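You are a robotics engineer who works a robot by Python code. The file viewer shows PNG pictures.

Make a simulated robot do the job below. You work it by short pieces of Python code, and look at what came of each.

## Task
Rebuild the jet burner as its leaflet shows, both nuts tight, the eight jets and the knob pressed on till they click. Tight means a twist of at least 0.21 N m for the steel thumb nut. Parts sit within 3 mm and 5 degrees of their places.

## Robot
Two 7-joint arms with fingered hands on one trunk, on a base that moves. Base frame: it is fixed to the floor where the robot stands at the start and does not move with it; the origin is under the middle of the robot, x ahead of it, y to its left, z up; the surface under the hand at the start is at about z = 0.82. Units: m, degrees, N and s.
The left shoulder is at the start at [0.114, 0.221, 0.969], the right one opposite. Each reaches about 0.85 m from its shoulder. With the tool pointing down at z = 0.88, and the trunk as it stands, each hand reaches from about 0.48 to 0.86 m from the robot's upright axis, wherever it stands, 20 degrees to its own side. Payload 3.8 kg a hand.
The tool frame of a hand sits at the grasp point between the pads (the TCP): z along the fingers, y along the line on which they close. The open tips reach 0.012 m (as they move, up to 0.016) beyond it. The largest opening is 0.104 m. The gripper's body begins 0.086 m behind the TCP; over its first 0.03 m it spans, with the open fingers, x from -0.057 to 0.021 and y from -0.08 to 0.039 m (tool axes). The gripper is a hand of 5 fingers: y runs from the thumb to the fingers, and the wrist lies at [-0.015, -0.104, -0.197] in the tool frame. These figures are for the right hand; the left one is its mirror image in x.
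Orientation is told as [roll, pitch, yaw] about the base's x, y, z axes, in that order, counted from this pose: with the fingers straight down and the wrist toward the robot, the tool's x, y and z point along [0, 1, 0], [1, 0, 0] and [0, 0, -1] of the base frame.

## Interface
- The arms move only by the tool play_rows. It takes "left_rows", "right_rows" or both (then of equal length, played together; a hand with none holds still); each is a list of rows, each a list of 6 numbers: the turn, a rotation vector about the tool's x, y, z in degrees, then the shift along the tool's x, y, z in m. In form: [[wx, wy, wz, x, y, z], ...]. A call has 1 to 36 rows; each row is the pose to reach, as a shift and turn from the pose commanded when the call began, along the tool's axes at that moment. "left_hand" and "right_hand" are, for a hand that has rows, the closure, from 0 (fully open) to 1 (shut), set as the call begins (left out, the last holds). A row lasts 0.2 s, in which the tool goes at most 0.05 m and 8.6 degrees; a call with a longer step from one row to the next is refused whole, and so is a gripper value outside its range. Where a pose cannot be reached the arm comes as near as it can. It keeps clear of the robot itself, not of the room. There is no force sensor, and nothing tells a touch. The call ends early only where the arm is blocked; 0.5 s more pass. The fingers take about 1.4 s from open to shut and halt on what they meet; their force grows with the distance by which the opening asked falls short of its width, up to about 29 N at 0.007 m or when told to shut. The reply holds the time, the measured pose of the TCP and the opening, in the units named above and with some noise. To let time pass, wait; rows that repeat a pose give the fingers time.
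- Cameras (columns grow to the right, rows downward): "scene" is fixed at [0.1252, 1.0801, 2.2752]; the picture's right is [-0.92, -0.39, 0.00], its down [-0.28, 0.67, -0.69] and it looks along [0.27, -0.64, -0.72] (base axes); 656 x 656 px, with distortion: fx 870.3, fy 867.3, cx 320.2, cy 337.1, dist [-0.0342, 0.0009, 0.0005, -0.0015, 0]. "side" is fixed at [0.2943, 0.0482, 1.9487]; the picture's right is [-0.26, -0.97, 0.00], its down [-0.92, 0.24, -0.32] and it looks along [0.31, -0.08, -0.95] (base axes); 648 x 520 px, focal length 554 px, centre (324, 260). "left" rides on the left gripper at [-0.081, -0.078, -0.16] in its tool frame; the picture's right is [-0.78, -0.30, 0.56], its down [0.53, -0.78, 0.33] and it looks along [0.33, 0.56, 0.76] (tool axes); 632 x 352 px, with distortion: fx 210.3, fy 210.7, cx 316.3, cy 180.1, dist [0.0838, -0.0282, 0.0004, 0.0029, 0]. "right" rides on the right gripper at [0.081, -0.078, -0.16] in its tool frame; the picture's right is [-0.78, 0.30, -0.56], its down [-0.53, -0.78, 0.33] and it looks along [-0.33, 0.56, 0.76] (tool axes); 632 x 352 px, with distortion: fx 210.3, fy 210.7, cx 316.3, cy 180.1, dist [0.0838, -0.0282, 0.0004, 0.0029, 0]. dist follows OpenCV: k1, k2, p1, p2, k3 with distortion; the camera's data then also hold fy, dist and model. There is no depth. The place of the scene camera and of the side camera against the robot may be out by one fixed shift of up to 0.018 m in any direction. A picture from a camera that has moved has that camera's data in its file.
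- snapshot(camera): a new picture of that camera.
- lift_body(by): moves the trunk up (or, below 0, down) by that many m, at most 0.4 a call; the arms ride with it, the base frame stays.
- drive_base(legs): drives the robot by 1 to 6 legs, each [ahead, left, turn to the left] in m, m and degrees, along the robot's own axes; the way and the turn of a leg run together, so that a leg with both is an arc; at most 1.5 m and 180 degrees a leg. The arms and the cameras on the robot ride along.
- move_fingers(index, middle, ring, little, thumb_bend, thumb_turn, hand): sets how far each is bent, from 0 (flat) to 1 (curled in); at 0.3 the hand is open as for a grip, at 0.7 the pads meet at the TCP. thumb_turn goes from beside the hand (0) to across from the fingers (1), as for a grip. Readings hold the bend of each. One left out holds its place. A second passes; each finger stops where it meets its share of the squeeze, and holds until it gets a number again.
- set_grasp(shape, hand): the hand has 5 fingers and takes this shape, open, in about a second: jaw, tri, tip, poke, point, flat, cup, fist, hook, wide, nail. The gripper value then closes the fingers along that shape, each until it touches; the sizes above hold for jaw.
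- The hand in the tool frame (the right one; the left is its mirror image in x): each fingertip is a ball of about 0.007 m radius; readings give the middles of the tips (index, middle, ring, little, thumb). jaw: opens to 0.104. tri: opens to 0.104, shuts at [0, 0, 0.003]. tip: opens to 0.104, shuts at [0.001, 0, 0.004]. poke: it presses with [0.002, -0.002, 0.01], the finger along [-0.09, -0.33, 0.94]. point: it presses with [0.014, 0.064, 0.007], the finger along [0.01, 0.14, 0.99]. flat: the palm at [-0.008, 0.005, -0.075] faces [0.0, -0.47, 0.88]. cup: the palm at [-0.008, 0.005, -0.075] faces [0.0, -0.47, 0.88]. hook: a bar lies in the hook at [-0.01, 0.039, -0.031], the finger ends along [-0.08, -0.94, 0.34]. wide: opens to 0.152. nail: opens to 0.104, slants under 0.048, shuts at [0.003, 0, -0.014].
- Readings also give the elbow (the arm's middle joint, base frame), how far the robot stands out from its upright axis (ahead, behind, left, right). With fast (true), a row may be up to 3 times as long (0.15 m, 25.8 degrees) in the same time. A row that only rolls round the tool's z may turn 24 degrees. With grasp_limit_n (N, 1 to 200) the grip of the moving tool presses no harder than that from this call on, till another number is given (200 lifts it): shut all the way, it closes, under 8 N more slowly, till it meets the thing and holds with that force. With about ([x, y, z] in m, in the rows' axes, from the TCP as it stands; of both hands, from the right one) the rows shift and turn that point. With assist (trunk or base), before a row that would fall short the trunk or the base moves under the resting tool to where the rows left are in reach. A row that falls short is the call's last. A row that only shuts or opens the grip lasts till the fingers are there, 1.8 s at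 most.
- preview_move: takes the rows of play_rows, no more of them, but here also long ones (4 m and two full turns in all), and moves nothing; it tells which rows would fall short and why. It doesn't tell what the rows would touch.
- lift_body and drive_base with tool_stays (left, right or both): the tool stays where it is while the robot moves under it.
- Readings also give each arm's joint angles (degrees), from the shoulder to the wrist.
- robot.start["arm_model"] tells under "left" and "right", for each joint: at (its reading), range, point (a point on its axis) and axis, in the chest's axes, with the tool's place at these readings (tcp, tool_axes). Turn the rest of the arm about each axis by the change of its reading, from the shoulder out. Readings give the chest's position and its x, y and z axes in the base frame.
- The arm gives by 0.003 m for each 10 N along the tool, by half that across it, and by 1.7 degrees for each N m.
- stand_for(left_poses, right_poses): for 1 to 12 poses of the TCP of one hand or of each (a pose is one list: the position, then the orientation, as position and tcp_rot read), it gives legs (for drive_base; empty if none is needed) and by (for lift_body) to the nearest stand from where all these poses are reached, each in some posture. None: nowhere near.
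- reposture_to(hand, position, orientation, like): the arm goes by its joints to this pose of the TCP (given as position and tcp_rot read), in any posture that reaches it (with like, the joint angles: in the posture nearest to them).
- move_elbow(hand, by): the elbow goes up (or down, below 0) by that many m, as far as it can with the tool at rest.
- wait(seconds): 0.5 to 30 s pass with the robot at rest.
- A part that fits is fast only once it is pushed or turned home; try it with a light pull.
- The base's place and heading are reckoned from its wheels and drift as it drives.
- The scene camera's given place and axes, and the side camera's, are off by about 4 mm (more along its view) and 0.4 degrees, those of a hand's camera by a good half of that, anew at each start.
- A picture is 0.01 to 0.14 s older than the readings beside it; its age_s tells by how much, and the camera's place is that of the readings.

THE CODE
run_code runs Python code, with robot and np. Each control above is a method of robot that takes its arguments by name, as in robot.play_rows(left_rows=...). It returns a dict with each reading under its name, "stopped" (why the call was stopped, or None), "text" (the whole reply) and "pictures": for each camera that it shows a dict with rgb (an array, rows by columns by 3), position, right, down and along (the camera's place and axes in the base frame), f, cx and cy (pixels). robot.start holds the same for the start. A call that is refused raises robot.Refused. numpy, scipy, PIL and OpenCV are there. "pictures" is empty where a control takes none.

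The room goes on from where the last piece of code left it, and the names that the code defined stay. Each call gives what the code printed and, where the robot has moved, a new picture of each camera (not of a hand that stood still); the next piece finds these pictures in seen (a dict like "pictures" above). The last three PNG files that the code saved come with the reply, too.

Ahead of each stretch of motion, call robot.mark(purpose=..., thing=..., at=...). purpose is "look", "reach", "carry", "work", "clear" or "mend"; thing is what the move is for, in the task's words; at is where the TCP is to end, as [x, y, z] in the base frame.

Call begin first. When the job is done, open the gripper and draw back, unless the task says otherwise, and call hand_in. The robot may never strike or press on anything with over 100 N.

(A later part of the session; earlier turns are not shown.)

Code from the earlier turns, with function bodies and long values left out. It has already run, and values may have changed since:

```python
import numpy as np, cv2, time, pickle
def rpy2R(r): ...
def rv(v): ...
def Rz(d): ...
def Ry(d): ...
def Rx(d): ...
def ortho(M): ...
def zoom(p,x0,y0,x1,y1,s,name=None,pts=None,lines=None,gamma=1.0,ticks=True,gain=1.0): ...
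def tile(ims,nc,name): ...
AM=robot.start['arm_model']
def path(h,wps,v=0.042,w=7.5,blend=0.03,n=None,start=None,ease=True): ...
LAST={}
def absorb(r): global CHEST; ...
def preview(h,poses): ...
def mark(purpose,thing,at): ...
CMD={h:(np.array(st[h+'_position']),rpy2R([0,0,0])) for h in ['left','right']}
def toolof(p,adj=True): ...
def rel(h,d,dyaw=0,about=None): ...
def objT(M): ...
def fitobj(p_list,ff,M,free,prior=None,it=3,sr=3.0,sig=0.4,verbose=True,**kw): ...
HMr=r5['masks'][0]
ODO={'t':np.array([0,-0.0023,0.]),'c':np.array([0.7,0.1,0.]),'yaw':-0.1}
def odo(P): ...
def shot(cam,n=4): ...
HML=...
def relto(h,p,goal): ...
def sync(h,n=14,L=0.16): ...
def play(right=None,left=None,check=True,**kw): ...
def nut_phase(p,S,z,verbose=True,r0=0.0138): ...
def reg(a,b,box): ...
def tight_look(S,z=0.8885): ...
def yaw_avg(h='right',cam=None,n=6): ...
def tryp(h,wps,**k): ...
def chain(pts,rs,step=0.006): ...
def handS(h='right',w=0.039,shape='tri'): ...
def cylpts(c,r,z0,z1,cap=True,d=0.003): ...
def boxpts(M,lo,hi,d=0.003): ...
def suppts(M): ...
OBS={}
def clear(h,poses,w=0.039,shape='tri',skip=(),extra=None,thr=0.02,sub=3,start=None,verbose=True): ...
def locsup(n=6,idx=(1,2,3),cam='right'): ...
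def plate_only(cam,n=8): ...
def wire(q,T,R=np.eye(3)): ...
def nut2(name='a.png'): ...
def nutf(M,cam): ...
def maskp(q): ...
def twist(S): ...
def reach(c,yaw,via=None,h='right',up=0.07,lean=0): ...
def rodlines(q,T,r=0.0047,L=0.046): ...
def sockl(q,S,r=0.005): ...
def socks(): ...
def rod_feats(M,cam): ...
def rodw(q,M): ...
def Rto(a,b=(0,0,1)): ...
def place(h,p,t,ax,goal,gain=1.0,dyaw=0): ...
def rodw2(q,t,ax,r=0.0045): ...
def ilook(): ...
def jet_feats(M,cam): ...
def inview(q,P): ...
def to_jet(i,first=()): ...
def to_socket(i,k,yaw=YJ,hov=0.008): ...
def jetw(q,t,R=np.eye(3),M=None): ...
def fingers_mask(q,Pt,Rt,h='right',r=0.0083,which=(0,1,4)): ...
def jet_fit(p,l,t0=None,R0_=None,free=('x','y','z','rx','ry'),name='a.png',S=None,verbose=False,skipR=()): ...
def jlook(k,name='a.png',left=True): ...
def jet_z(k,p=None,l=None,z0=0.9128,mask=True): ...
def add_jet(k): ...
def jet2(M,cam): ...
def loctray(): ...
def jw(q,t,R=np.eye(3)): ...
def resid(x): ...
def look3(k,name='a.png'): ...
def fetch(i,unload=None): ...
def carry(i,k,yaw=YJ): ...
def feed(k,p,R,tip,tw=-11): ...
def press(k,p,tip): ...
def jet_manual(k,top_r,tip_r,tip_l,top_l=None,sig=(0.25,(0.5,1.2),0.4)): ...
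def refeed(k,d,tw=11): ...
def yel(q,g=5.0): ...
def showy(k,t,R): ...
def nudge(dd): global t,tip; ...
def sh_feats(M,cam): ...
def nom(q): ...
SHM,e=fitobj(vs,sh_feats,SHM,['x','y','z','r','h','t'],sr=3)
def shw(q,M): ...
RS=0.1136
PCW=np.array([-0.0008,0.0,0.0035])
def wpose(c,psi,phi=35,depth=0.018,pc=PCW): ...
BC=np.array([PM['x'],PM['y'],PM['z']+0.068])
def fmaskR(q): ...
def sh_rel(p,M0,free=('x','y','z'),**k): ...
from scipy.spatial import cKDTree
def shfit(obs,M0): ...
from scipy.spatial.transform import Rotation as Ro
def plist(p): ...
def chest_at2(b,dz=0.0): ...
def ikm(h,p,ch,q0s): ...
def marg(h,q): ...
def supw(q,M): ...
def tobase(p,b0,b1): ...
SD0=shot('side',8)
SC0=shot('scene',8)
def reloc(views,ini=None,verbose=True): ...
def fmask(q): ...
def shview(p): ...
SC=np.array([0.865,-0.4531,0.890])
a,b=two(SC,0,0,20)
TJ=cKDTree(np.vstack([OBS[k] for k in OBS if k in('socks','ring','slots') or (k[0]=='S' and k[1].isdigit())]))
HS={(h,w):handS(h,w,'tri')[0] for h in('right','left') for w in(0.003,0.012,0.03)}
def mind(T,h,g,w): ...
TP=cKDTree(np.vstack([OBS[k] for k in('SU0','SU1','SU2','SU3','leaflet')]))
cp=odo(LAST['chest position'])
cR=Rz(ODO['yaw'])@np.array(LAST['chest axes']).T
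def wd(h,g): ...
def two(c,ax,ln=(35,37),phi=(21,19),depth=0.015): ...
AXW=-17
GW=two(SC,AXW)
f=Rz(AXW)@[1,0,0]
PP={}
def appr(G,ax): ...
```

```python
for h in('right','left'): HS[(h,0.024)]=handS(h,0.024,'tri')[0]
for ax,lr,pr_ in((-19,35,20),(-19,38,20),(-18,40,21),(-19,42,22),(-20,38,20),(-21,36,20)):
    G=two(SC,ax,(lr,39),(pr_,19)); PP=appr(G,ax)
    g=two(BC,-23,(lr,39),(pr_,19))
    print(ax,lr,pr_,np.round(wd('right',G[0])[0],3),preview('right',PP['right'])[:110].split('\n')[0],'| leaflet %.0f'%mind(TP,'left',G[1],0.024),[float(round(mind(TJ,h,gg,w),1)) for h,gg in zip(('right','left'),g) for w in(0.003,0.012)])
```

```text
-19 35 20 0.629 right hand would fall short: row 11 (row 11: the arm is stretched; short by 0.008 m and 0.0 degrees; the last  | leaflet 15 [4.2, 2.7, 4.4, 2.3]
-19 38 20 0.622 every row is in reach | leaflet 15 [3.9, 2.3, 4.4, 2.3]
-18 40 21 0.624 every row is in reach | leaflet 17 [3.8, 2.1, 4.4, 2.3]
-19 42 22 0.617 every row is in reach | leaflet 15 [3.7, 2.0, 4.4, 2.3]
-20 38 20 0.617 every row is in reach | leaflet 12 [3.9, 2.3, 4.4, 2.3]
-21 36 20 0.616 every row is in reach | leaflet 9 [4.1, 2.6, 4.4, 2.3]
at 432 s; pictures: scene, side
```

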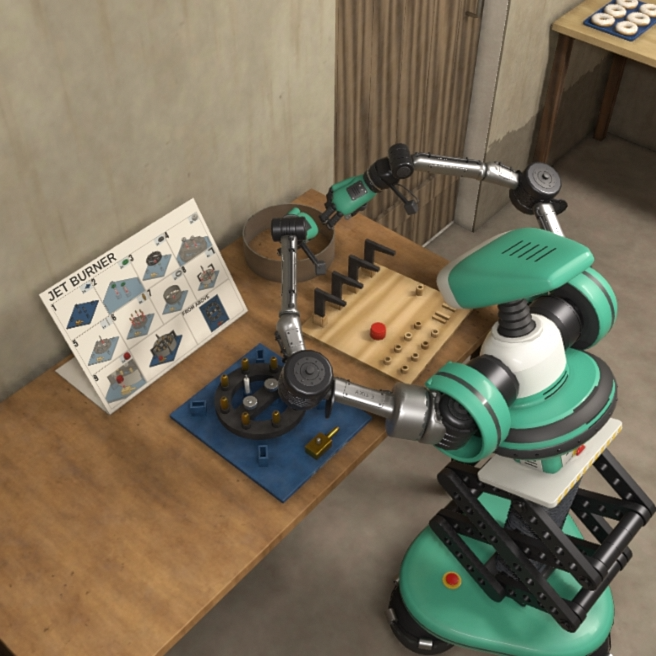

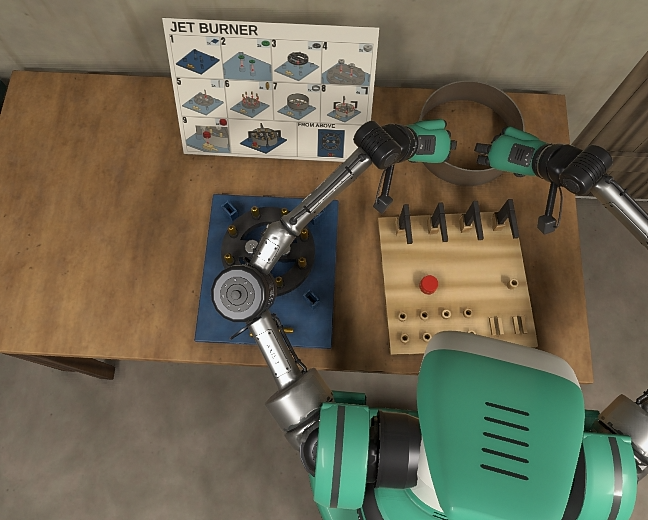

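```python
AXW=-18.5; LN=(41,39); PH=(21,19)
G=two(SC,AXW,LN,PH); f=Rz(AXW)@[1,0,0]; PP={}
for h,g in zip(('right','left'),G):
    PP[h]=path(h,[(g[0]-0.04*f+[0,0,0.06],g[1]),(g[0]-0.010*f+[0,0,0.026],g[1])],n=10,blend=0.03)
    b=clear(h,PP[h],w=0.03,thr=0.04); assert min(v[0] for v in b.values())>0.006
    print(preview(h,PP[h]+[g])[:60])
mark('reach','wind shield',G[0][0])
play(right=PP['right'],left=PP['left'],rh=0.76,lh=0.76)
print(LAST['right_elbow'],LAST['left_elbow'])
def sh_two(M0,free=('x','y','z'),n=4,sr=3):
    out=[]
    for h in('right','left'):
        p=shot(h,n); Pt,Rt=toolof(p); v=dict(p); v['masks']=[HMr if h=='right' else HML]+fingers_mask(p,Pt,Rt,h=h,r=0.010)
        M,e=fitobj([v],sh_feats,dict(M0),list(free),sr=sr); out.append((p,M))
    return out
def tips_on(p,M):
    t,R=objT(M); Pt,Rt=toolof(p); o=[]
    for nm,f_ in zip(('index','middle','','','thumb'),LAST[p['cam']+'_fingertips']):
        if nm: l=R.T@(Pt+Rt@np.array(f_)-t); o.append('%s r%.1f d%.1f a%.1f'%(nm,(np.hypot(l[0],l[1])-RS)*1e3,-l[2]*1e3,np.degrees(np.arctan2(l[1],l[0]))))
    return ' | '.join(o)
o=sh_two(SHM)
for p,M in o: print(tips_on(p,M), (toolof(p)[0]-CMD[p['cam']][0]).round(4))
tile([zoom(o[0][0],150,30,400,280,2.5,None,lines=shw(*o[0]),gamma=0.7),zoom(o[1][0],232,30,482,280,2.5,None,lines=shw(*o[1]),gamma=0.7)],2,'b.png')
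```

```text
clear: shield 14mm row10 index
every row is in reach
right fingertips at the last pose, as 
clear: shield 14mm row10 index, leaflet 32mm row10 body
every row is in reach
left fingertips at the last pose, as n
STOPPED stopped in row 10 (left hand): the arm was blocked; the commanded pose is now the measured one
time: 435.0
left_position: [0.8926, -0.3224, 0.9131]
left_tcp_rot: [41.1, -14.8, -119.6]
left_width: 0.0251
left_shape: tri
left_bend: [0.61, 0.6, 0.95, 0.96, 0.61, 1.0]
left_fingertips: [[-0.009, 0.0188, 0.004], [0.0089, 0.0201, 0.0033], [0.0252, -0.0077, -0.0544], [0.0361, -0.0088, -0.0627], [-0.0002, -0.0199, 0.0028]]
left_joint angles: [110.5, 26.5, -72.5, 48.1, 127.0, -57.7, -99.6]
left_elbow: [0.5893, 0.0386, 0.9781]
right_position: [0.8198, -0.5421, 0.9075]
right_tcp_rot: [-43.0, -15.4, 86.4]
right_width: 0.0248
right_shape: tri
right_bend: [0.6, 0.6, 0.95, 0.96, 0.6, 1.0]
right_fingertips: [[0.0091, 0.0191, 0.0042], [-0.0092, 0.0185, 0.0051], [-0.0251, -0.0065, -0.0565], [-0.0364, -0.0078, -0.0617], [0.0, -0.0202, 0.0033]]
right_joint angles: [109.3, 27.6, -67.2, 36.9, 130.4, -69.7, -112.9]
right_elbow: [0.3763, -0.5848, 0.9704]
left joints allow a turn about the tool's z of: [20.0, -40.0]
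right joints allow a turn about the tool's z of: [60.0, -10.0]
trunk travel left (down, up): [-0.077, 0.379]
robot x, y, heading: [0.1184, -0.1445, -18.8]
stands out: [0.812, 0.369, 0.397, 0.397]
chest position: [0.1917, -0.1679, 0.9867]
chest axes: [[0.8811, -0.3008, -0.365], [0.323, 0.9464, -0.0003], [0.3455, -0.1176, 0.931]]
stopped in row 10 (left hand): the arm was blocked; the commanded pose is now the measured one
right t 435.0 pos [ 0.815  -0.5529  0.9075] err mm [-1.4  5.1  4.6] rot [-43.0, -15.4, 86.4] cmd [-43.  -15.7  85.6] w 0.0248 q [109.3, 27.6, -67.2, 36.9, 130.4, -69.7, -112.9] stopped stopped in row 10 (left hand): the arm was blocked; the commanded pose is now the measured one
left t 435.0 pos [ 0.8903 -0.334   0.9131] err mm [ 0.9  6.3 10. ] rot [41.1, -14.8, -119.6] cmd [  40.6  -14.7 -120.7] w 0.0251 q [110.5, 26.5, -72.5, 48.1, 127.0, -57.7, -99.6] stopped stopped in row 10 (left hand): the arm was blocked; the commanded pose is now the measured one
[0.3763, -0.5848, 0.9704] [0.5893, 0.0386, 0.9781]
{'x': (0.863, 0.0002), 'y': (-0.4512, 0.0002), 'z': (0.8903, 0.0001)} n 104 med 0.26
{'x': (0.864, 0.0002), 'y': (-0.4499, 0.0002), 'z': (0.889, 0.0001)} n 130 med 0.23
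index r-17.8 d-12.6 a-122.4 | middle r-20.1 d-23.8 a-113.8 | thumb r16.6 d-8.8 a-111.8 [-0.0026  0.0048  0.0038]
index r-11.5 d-20.1 a83.5 | middle r-14.2 d-32.3 a76.1 | thumb r23.5 d-16.6 a74.6 [0.0001 0.0073 0.0098]
at 435 s; pictures: scene, right, left, side, b.png
```

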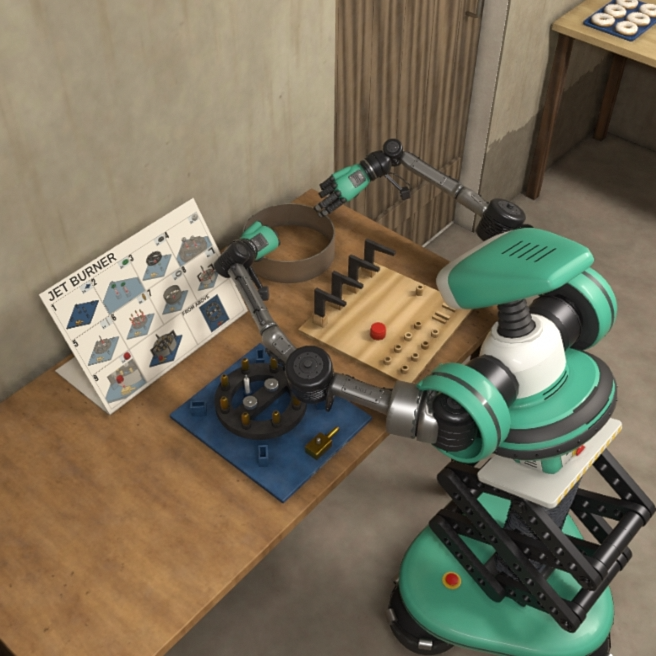

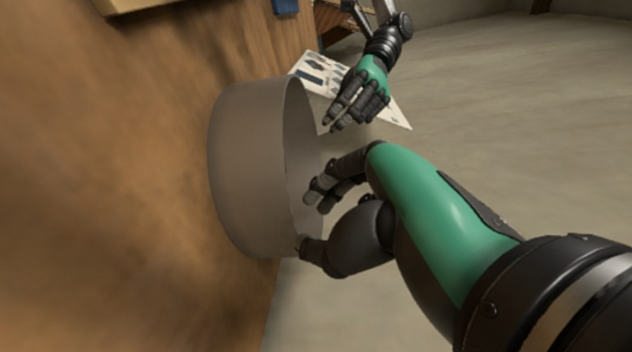

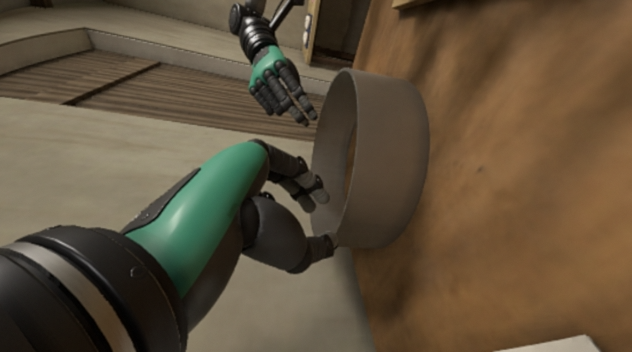

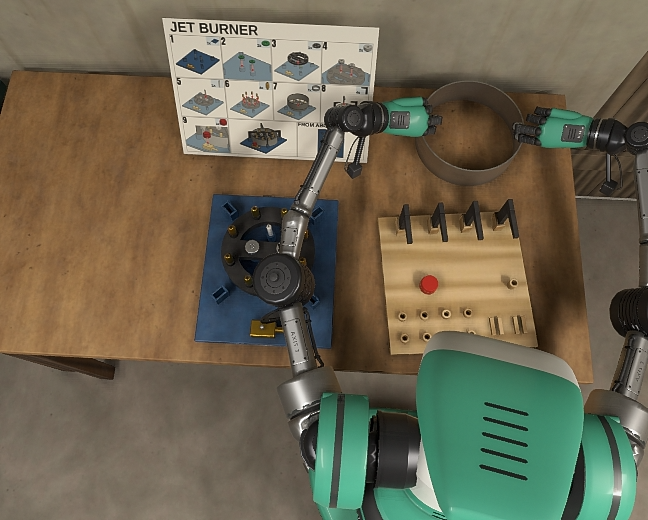

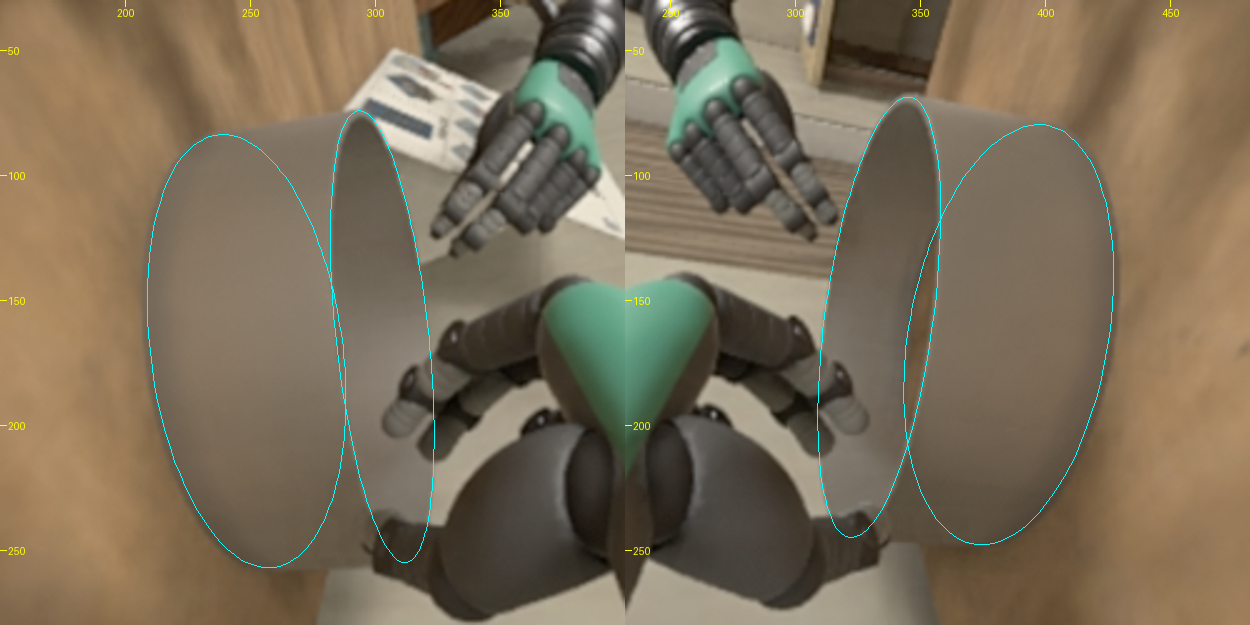

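```python
s=shot('scene',8); sd=shot('side',8)
ims=[zoom(s,200,320,350,450,4,None,gamma=0.65),zoom(SC0,200,320,350,450,4,None,gamma=0.65),zoom(sd,195,195,345,345,4,None,gamma=0.65),zoom(SD0,195,195,345,345,4,None,gamma=0.65)]
tile(ims,2,'a.png')
print(LAST['left_elbow'],odo(LAST['left_elbow']))
```

```text
[0.5893, 0.0386, 0.9781] [0.5911 0.0304 0.9781]
at 435 s; pictures: a.png
```

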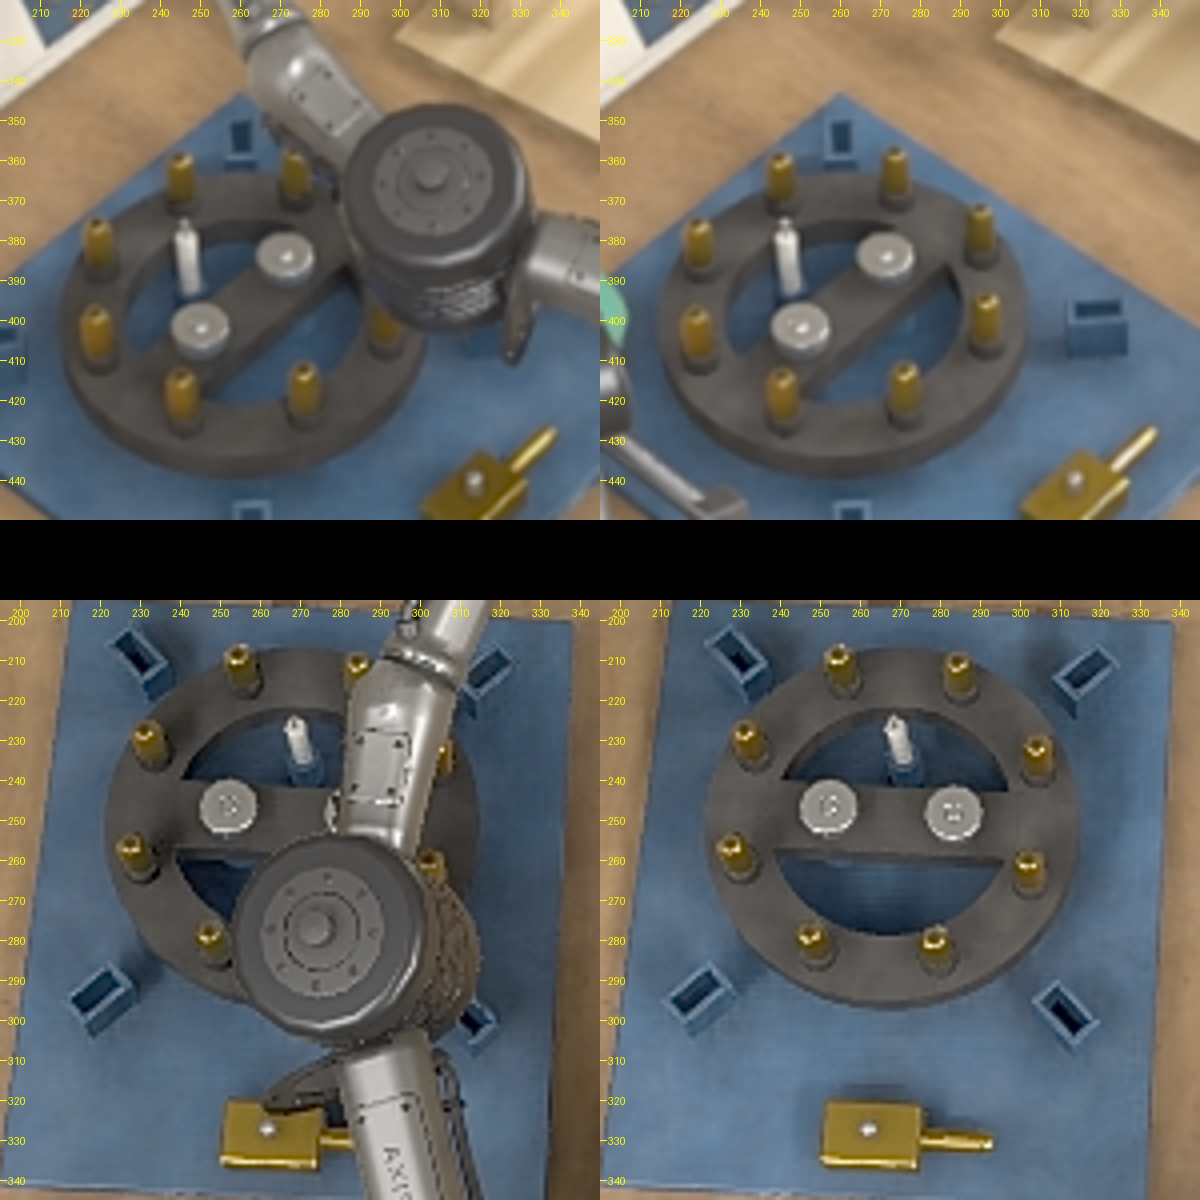

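```python
mark('mend','left elbow over the jets',CMD['left'][0])
r=robot.move_elbow(hand='left',by=0.085); absorb(r); print(r['stopped'],LAST['left_elbow'],LAST['left_joint angles'],LAST['left_position'],LAST['robot x, y, heading'])
print(r['text'][-600:])
s=shot('scene',8); sd=shot('side',8)
ims=[zoom(s,200,320,350,450,4,None,gamma=0.65),zoom(SC0,200,320,350,450,4,None,gamma=0.65),zoom(sd,195,195,345,345,4,None,gamma=0.65),zoom(SD0,195,195,345,345,4,None,gamma=0.65)]
tile(ims,2,'a.png')
```

```text
None [0.5871, 0.0453, 1.028] [124.3, 26.8, -104.8, 48.1, 160.1, -51.2, -110.5] [0.8931, -0.3223, 0.9132] [0.1186, -0.1443, -18.8]
 0.0248
right_shape: tri
right_bend: [0.6, 0.6, 0.95, 0.96, 0.6, 1.0]
right_fingertips: [[0.0091, 0.0191, 0.0042], [-0.0092, 0.0185, 0.0051], [-0.0251, -0.0065, -0.0565], [-0.0364, -0.0078, -0.0617], [0.0, -0.0202, 0.0033]]
right_joint angles: [109.1, 27.6, -67.2, 36.8, 130.4, -69.8, -113.0]
right_elbow: [0.3763, -0.5848, 0.9704]
trunk travel left (down, up): [-0.077, 0.379]
robot x, y, heading: [0.1186, -0.1443, -18.8]
stands out: [0.812, 0.369, 0.397, 0.397]
chest position: [0.1919, -0.1679, 0.987]
chest axes: [[0.8813, -0.3005, -0.3647], [0.3227, 0.9465, -0.0001], [0.3452, -0.1177, 0.9311]]
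at 436 s; pictures: scene, side, a.png
```

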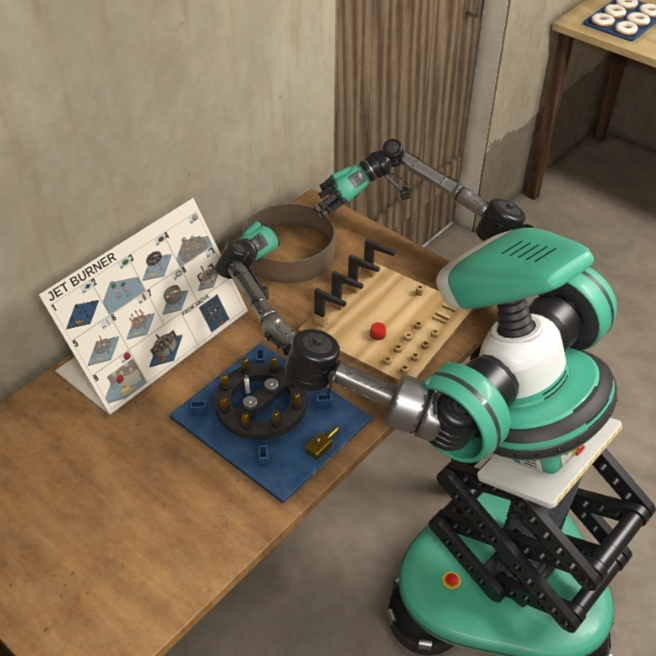

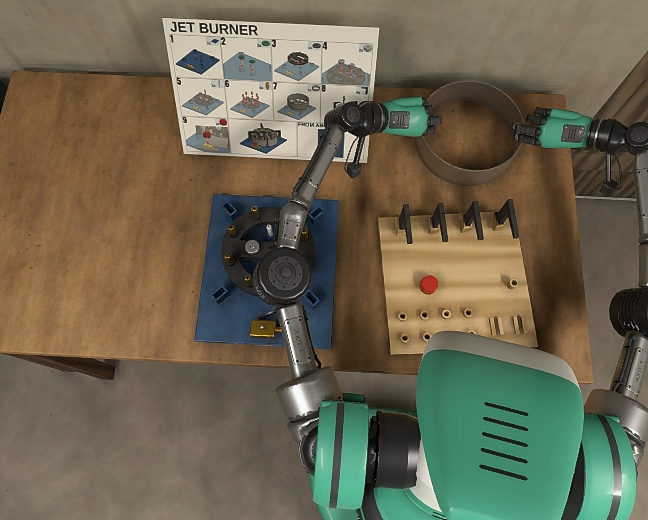

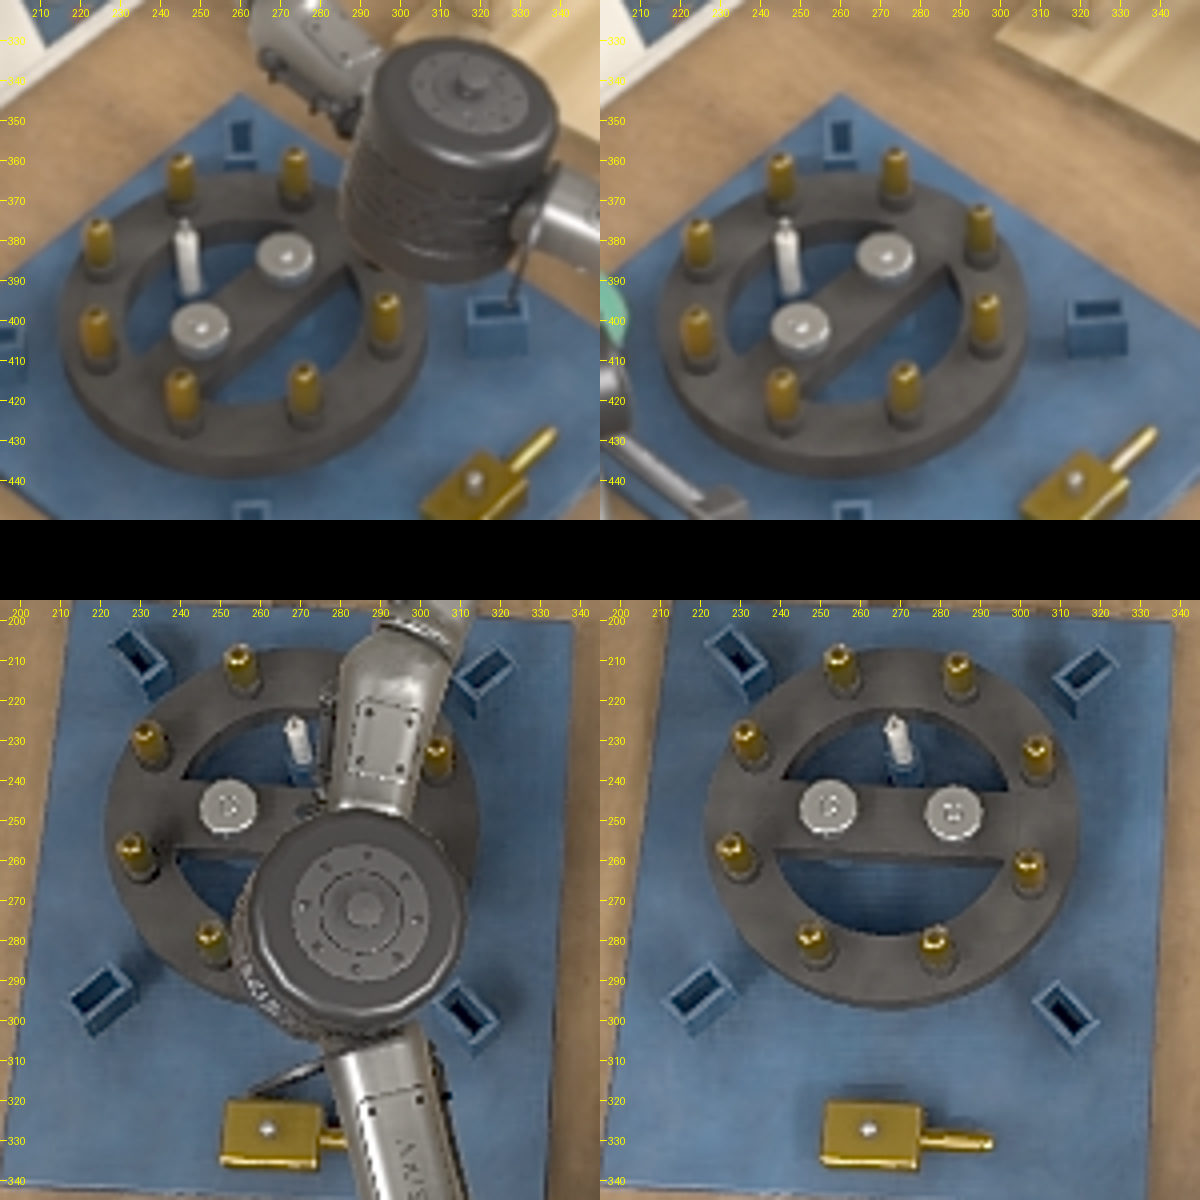

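```python
sync('right'); sync('left')
def chest_now(): return (odo(LAST['chest position']),Rz(ODO['yaw'])@ortho(np.array(LAST['chest axes']).T))
def fkj(h,q,ch):
    A=AM[h]; R=np.eye(3); t=np.zeros(3); pts=[]; axs=[]
    for i in range(7):
        a=np.array(A['axis'][i]); a=a/np.linalg.norm(a); p=np.array(A['point'][i]); pts.append(ch[0]+ch[1]@(R@p+t)); axs.append(ch[1]@R@a)
        Q=rv(a*np.radians(q[i]-A['at'][i])); t=t+R@(p-Q@p); R=R@Q
    return ch[0]+ch[1]@(R@np.array(A['tcp'])+t), ch[1]@R@ortho(np.array(A['tool_axes']).T), np.array(pts), np.array(axs)
def track(h,poses,q=None,ch=None):
    """least-change joint path through the poses"""
    ch=ch or chest_now(); q=np.array(LAST[h+'_joint angles'] if q is None else q,float); rg=np.array(AM[h]['range']); out=[]
    P0_,R0_,_,_=fkj(h,q,ch); off=(P0_-CMD[h][0]) if np.linalg.norm(P0_-CMD[h][0])<0.02 else 0
    for P,R in poses:
        for it in range(12):
            p,Q,pts,axs=fkj(h,q,ch); e=np.r_[P+off-p,0.3*Ro.from_matrix(R@Q.T).as_rotvec()]
            if np.abs(e).max()<5e-5: break
            J=np.vstack([np.cross(axs,p-pts).T,0.3*axs.T]); fr=np.ones(7,bool)
            for k in range(3):
                Jf=J*fr; dq=np.degrees(Jf.T@np.linalg.solve(Jf@Jf.T+1e-5*np.eye(6),e)); dq*=min(1,10/np.abs(dq).max())
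                bad=((q+dq>rg[:,1]-2)&(dq>0))|((q+dq<rg[:,0]+2)&(dq<0))
                if not (bad&fr).any(): break
                fr&=~bad
            q=q+dq*fr
        out.append((q.copy(),pts,axs,np.linalg.norm(e)))
    return out
def armpts(pts,axs):
    S=chain([pts[2],pts[3]],[0.05,0.04],0.02)+chain([pts[3],pts[5]],[0.04,0.03],0.02)
    e=pts[3]; a=axs[3]; u=np.cross(a,[1,0.3,0.2]); u/=np.linalg.norm(u); v=np.cross(a,u)
    for z in(-0.055,0,0.055):
        for k in range(12): S.append([*(e+a*z+0.045*(np.cos(k*np.pi/6)*u+np.sin(k*np.pi/6)*v)),0.008])
        S.append([*(e+a*z),0.01])
    return np.array(S)
def armclear(h,poses,q=None,skip=(),verbose=True,ch=None):
    tr=track(h,poses,q,ch); T={k:cKDTree(v) for k,v in OBS.items() if k not in skip}; best={}
    for i,(q_,pts,axs,e) in enumerate(tr):
        S=armpts(pts,axs)
        for k,t in T.items():
            d=(t.query(S[:,:3],distance_upper_bound=0.15)[0]-S[:,3]).min()
            if d<best.get(k,(0.07,))[0]: best[k]=(d,i+1)
        d=(S[:,2]-S[:,3]).min()-0.832
        if d<best.get('table',(0.2,))[0]: best['table']=(d,i+1)
    if verbose: print(h,'arm:',', '.join('%s %.0fmm r%d'%(k,v[0]*1e3,v[1]) for k,v in sorted(best.items(),key=lambda x:x[1][0])[:4]),'| end q',tr[-1][0].round(),'elbow',tr[-1][1][3].round(3),'maxerr %.1f'%(max(t[3] for t in tr)*1e3))
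    return best,tr
for h in('right','left'):
    p,Q,pts,axs=fkj(h,LAST[h+'_joint angles'],chest_now()); print(p,CMD[h][0],pts[3],odo(LAST[h+'_elbow']))
print('blocked pose'); armclear('left',[CMD['left']],q=[110.5,26.5,-72.5,48.1,127.0,-57.7,-99.6])
f=Rz(AXW)@[1,0,0]
WAY=[(SC,AXW),(SC-0.012*f+[0,0,0.05],AXW),(SC-0.05*f+[0,0,0.135],AXW),([0.735,-0.37,1.035],-19),([0.705,-0.2,1.035],-21),(BC+[0,0,0.12],-23),(BC,-23)]
for k,h in enumerate(('right','left')):
    wps=[two(c,ax,LN,PH)[k] for c,ax in WAY]; pp=path(h,wps[:1],v=0.01)+path(h,wps[1:],start=wps[0],v=0.04)
    b,tr=armclear(h,pp); print(len(pp),preview(h,pp)[:200].split('\n')[0])
    for t in tr[::3]: print('   ',t[0].round(),t[1][3].round(3))
```

```text
sync right 14 [ 0.8148 -0.5539  0.9056] [-43.0225 -15.7345  85.9393] rms 8e-05 was [ 0.8165 -0.558   0.9029] [-42.9576 -15.6919  85.6353]
sync left 14 [ 0.8904 -0.3334  0.9127] [  41.1078  -14.8511 -120.2954] rms 0.00012 was [ 0.8894 -0.3403  0.9031] [  40.5782  -14.6559 -120.7265]
[ 0.8149 -0.5527  0.9063] [ 0.8148 -0.5539  0.9056] [ 0.3716 -0.5877  0.9735] [ 0.3711 -0.5906  0.9704]
[ 0.8904 -0.3328  0.9145] [ 0.8904 -0.3334  0.9127] [0.5882 0.0352 1.0266] [0.589  0.0371 1.028 ]
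blocked pose
left arm: S4 -4mm r1, S5 13mm r1, socks 20mm r1, ring 32mm r1 | end q [ 110.   26.  -72.   48.  127.  -58. -100.] elbow [0.593 0.032 0.977] maxerr 0.0
right arm: table 62mm r4 | end q [126.   7. -96. 107.  43. -36.  24.] elbow [ 0.419 -0.493  1.045] maxerr 0.1
27 right hand would fall short: row 23, 24, 25, 26, 27 (row 23: the arm would meet the other arm; short by 0.005 m and 0.0 degrees; another posture of the arm reaches the last pose; with assist the robot
    [ 109.   27.  -67.   35.  131.  -70. -114.] [ 0.374 -0.585  0.972]
    [ 108.   23.  -67.   27.  131.  -72. -119.] [ 0.388 -0.568  0.97 ]
    [ 111.   26.  -67.   34.  130.  -71. -113.] [ 0.376 -0.583  0.982]
    [117.  39. -68.  58. 129. -68. -95.] [ 0.327 -0.626  1.006]
    [117.  52. -69.  92. 125. -55. -75.] [ 0.268 -0.661  1.003]
    [124.  48. -76. 107. 111. -43. -51.] [ 0.285 -0.648  1.027]
    [133.  34. -84. 110.  91. -36. -22.] [ 0.332 -0.603  1.07 ]
    [138.  15. -88. 104.  74. -36.   3.] [ 0.381 -0.522  1.104]
    [131.   7. -94. 106.  50. -36.  21.] [ 0.412 -0.492  1.069]
left arm: S5 32mm r5, S4 36mm r5, S3 56mm r5, socks 58mm r5 | end q [ 151.   95. -119.   74.  148.  -96. -126.] elbow [0.406 0.298 0.962] maxerr 0.0
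27 every row is in reach
    [ 124.   26. -105.   47.  160.  -51. -111.] [0.589 0.033 1.024]
    [ 120.   23. -104.   42.  161.  -53. -114.] [0.591 0.015 1.008]
    [ 125.   25. -105.   46.  160.  -53. -110.] [0.588 0.025 1.029]
    [ 139.   34. -108.   63.  157.  -51.  -98.] [0.566 0.081 1.083]
    [ 150.   56. -112.   90.  153.  -50.  -91.] [0.52  0.187 1.08 ]
    [ 155.   73. -112.   95.  151.  -63.  -95.] [0.475 0.249 1.043]
    [ 157.   84. -112.   89.  150.  -80. -101.] [0.442 0.279 1.008]
    [ 159.   87. -111.   73.  149.  -98. -109.] [0.431 0.286 0.997]
    [ 154.   93. -116.   72.  148.  -98. -122.] [0.412 0.296 0.969]
at 436 s; pictures: scene, side
```

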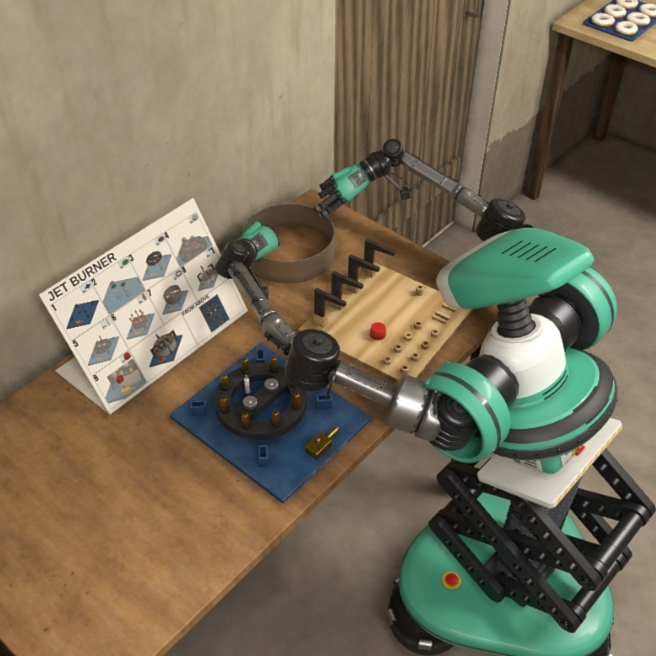

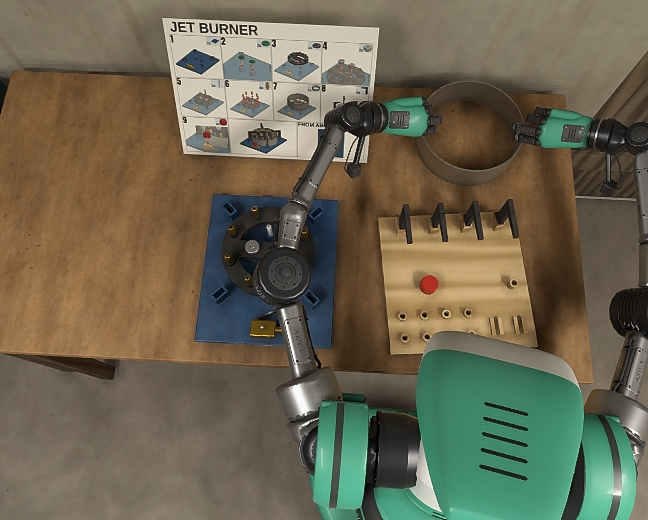

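```python
o=sh_two(dict(SHM,x=0.8635,y=-0.451))
PP={}
for k,(p,M) in enumerate(o):
    h=p['cam']; g=two([M['x'],M['y'],M['z']],AXW,LN,PH)[k]; g=relto(h,p,g)
    P=CMD[h][0]; m=g[0]+[0,0,0.018]-0.006*f
    PP[h]=path(h,[(m,g[1]),g],n=5,blend=0.008); print(h,(g[0]-P).round(4)); armclear(h,PP[h]); b=clear(h,PP[h],w=0.025,thr=0.03)
mark('reach','wind shield',PP['right'][-1][0])
play(right=PP['right'],left=PP['left'])
print(LAST['right_elbow'],LAST['left_elbow'])
o=sh_two(dict(SHM,x=0.8635,y=-0.451))
for p,M in o: print(tips_on(p,M), (toolof(p)[0]-CMD[p['cam']][0]).round(4))
tile([zoom(o[0][0],180,30,430,280,2.5,None,lines=shw(*o[0]),gamma=0.7),zoom(o[1][0],202,30,452,280,2.5,None,lines=shw(*o[1]),gamma=0.7)],2,'b.png')
```

```text
{'x': (0.8624, 0.0002), 'y': (-0.4513, 0.0002), 'z': (0.8905, 0.0002)} n 99 med 0.27
{'x': (0.8637, 0.0002), 'y': (-0.4506, 0.0002), 'z': (0.8891, 0.0001)} n 131 med 0.26
right [ 0.01   -0.0053 -0.0284]
right arm: table 60mm r5 | end q [ 108.   23.  -67.   28.  131.  -71. -119.] elbow [ 0.386 -0.57   0.968] maxerr 0.1
clear: shield 8mm row5 index
left [ 0.0076 -0.008  -0.0368]
left arm: S5 32mm r5, S4 35mm r5, S3 53mm r5, S6 58mm r5 | end q [ 120.   23. -104.   42.  161.  -52. -115.] elbow [0.591 0.016 1.006] maxerr 0.0
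clear: shield 7mm row5 index, leaflet 15mm row5 body, table 29mm row5 thumb
right t 438.5 pos [ 0.8253 -0.5598  0.8782] err mm [ 0.4 -0.6  1. ] rot [-43.0, -15.6, 86.2] cmd [-43.  -15.7  85.6] w 0.0248 q [108.2, 22.8, -66.0, 27.2, 130.2, -71.9, -118.8] stopped None
left t 438.5 pos [ 0.8987 -0.3398  0.877 ] err mm [0.7 1.7 1.1] rot [40.6, -14.6, -119.9] cmd [  40.6  -14.7 -120.7] w 0.0251 q [118.1, 24.0, -99.1, 42.8, 155.5, -52.6, -112.5] stopped None
[0.3915, -0.5618, 0.9693] [0.587, 0.0284, 0.9999]
{'x': (0.8626, 0.0002), 'y': (-0.4517, 0.0003), 'z': (0.8904, 0.0001)} n 85 med 0.29
{'x': (0.865, 0.0002), 'y': (-0.4504, 0.0003), 'z': (0.8884, 0.0001)} n 88 med 0.3
index r-16.6 d17.1 a-115.0 | middle r-17.0 d5.9 a-106.4 | thumb r19.8 d21.0 a-106.5 [-0.001  -0.0016 -0.0001]
index r-17.5 d17.6 a77.9 | middle r-19.1 d5.5 a70.0 | thumb r18.9 d21.0 a70.1 [ 0.0011  0.0004 -0.0013]
at 438 s; pictures: scene, right, left, side, b.png
```

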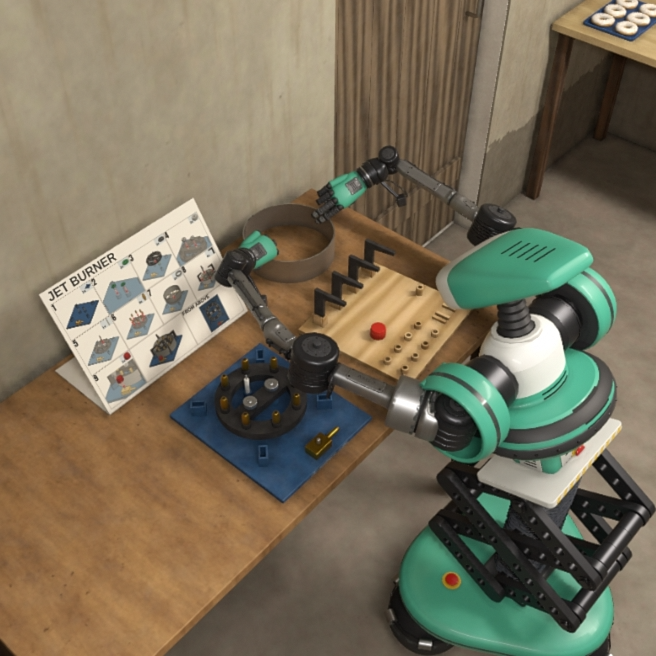

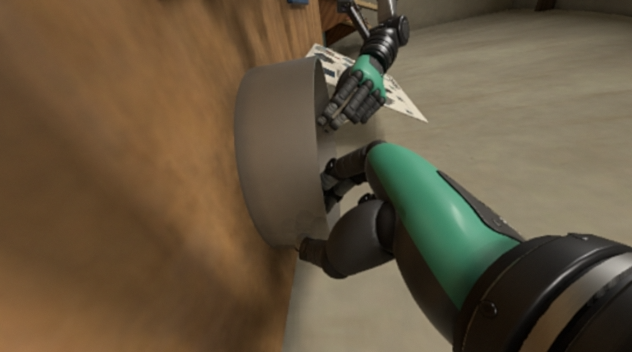

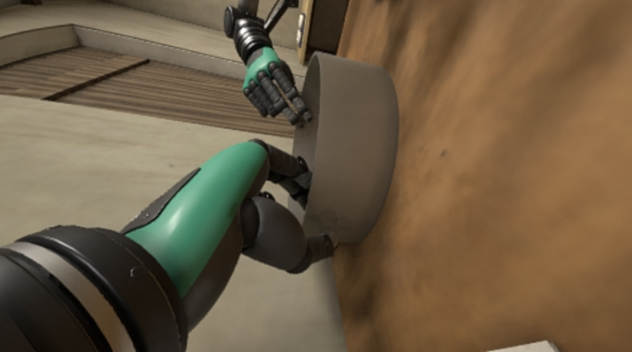

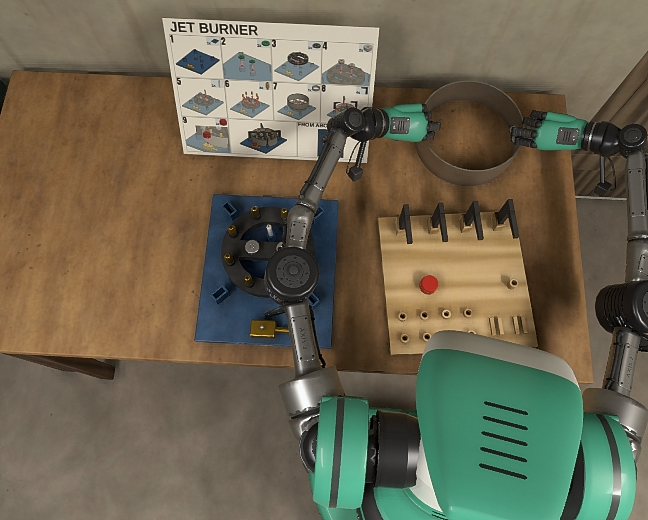

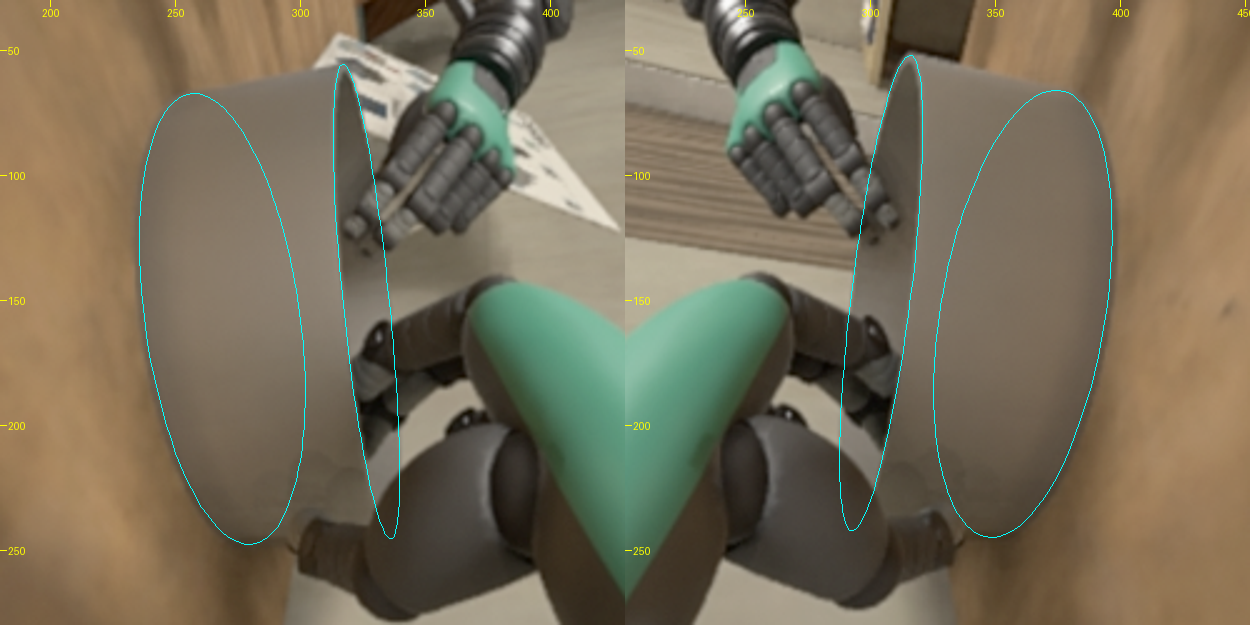

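```python
mark('reach','wind shield',CMD['right'][0])
play(right=[CMD['right']],left=[CMD['left']],rh=1.0,lh=1.0,grasp_limit_n=200,quiet=True)
print(LAST['right_width'],LAST['left_width'])
def both(ds,dyaw=0,about=None):
    return {h:[rel(h,d) for d in ds] for h in('right','left')}
ds=[np.array([0,0,z])-f*z*0.2 for z in(0.002,0.006,0.012,0.019,0.025)]
mark('carry','wind shield',CMD['right'][0]+ds[-1])
play(**both(ds))
print(LAST['right_elbow'],LAST['left_elbow'],LAST['right_fingertips'],LAST['left_fingertips'])
Mg=dict(SHM,x=0.8635-0.0047,y=-0.451+0.0016,z=0.9135)
o=sh_two(Mg,free=('x','y','z','rx','ry'))
for p,M in o: print(tips_on(p,M), (toolof(p)[0]-CMD[p['cam']][0]).round(4))
tile([zoom(o[0][0],180,30,430,280,2.5,None,lines=shw(*o[0]),gamma=0.7),zoom(o[1][0],202,30,452,280,2.5,None,lines=shw(*o[1]),gamma=0.7)],2,'b.png')
```

```text
0.0001 0.0013
right t 441.5 pos [ 0.8209 -0.5569  0.8999] err mm [ 0.8  0.6 -2.3] rot [-42.8, -15.4, 86.3] cmd [-43.  -15.7  85.6] w 0.0001 q [109.3, 24.9, -66.4, 31.7, 129.6, -71.2, -115.1] stopped None
left t 441.5 pos [ 0.8956 -0.3394  0.8989] err mm [ 2.3  0.5 -2. ] rot [40.4, -14.5, -119.6] cmd [  40.6  -14.7 -120.7] w 0.0 q [115.5, 25.0, -87.0, 44.5, 141.4, -54.8, -105.2] stopped None
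[0.3845, -0.5691, 0.9753] [0.5898, 0.0332, 0.9955] [[0.01, 0.0057, 0.0032], [-0.0078, 0.0054, 0.0039], [-0.0245, -0.0042, -0.0658], [-0.0371, -0.0043, -0.0696], [0.0017, -0.0058, 0.0018]] [[-0.0143, 0.0059, 0.0032], [0.0092, 0.0062, 0.0025], [0.0251, -0.0041, -0.0655], [0.0372, -0.0063, -0.0701], [-0.0032, -0.0056, 0.0021]]
{'x': (0.856, 0.0005), 'y': (-0.4444, 0.0006), 'z': (0.911, 0.0004), 'rx': (4.0372, 0.1684), 'ry': (3.1688, 0.2657)} n 47 med 0.35
{'x': (0.8582, 0.0002), 'y': (-0.449, 0.0003), 'z': (0.9107, 0.0003), 'rx': (-1.1138, 0.0807), 'ry': (-2.2477, 0.1505)} n 90 med 0.29
index r-1.2 d13.8 a-110.4 | middle r-1.6 d1.8 a-103.7 | thumb r9.8 d9.3 a-106.6 [ 0.0003  0.0008 -0.003 ]
index r-4.4 d20.9 a77.1 | middle r-4.6 d6.4 a67.4 | thumb r6.4 d16.5 a71.6 [ 0.0022 -0.     -0.0024]
at 441 s; pictures: scene, right, left, side, b.png
```

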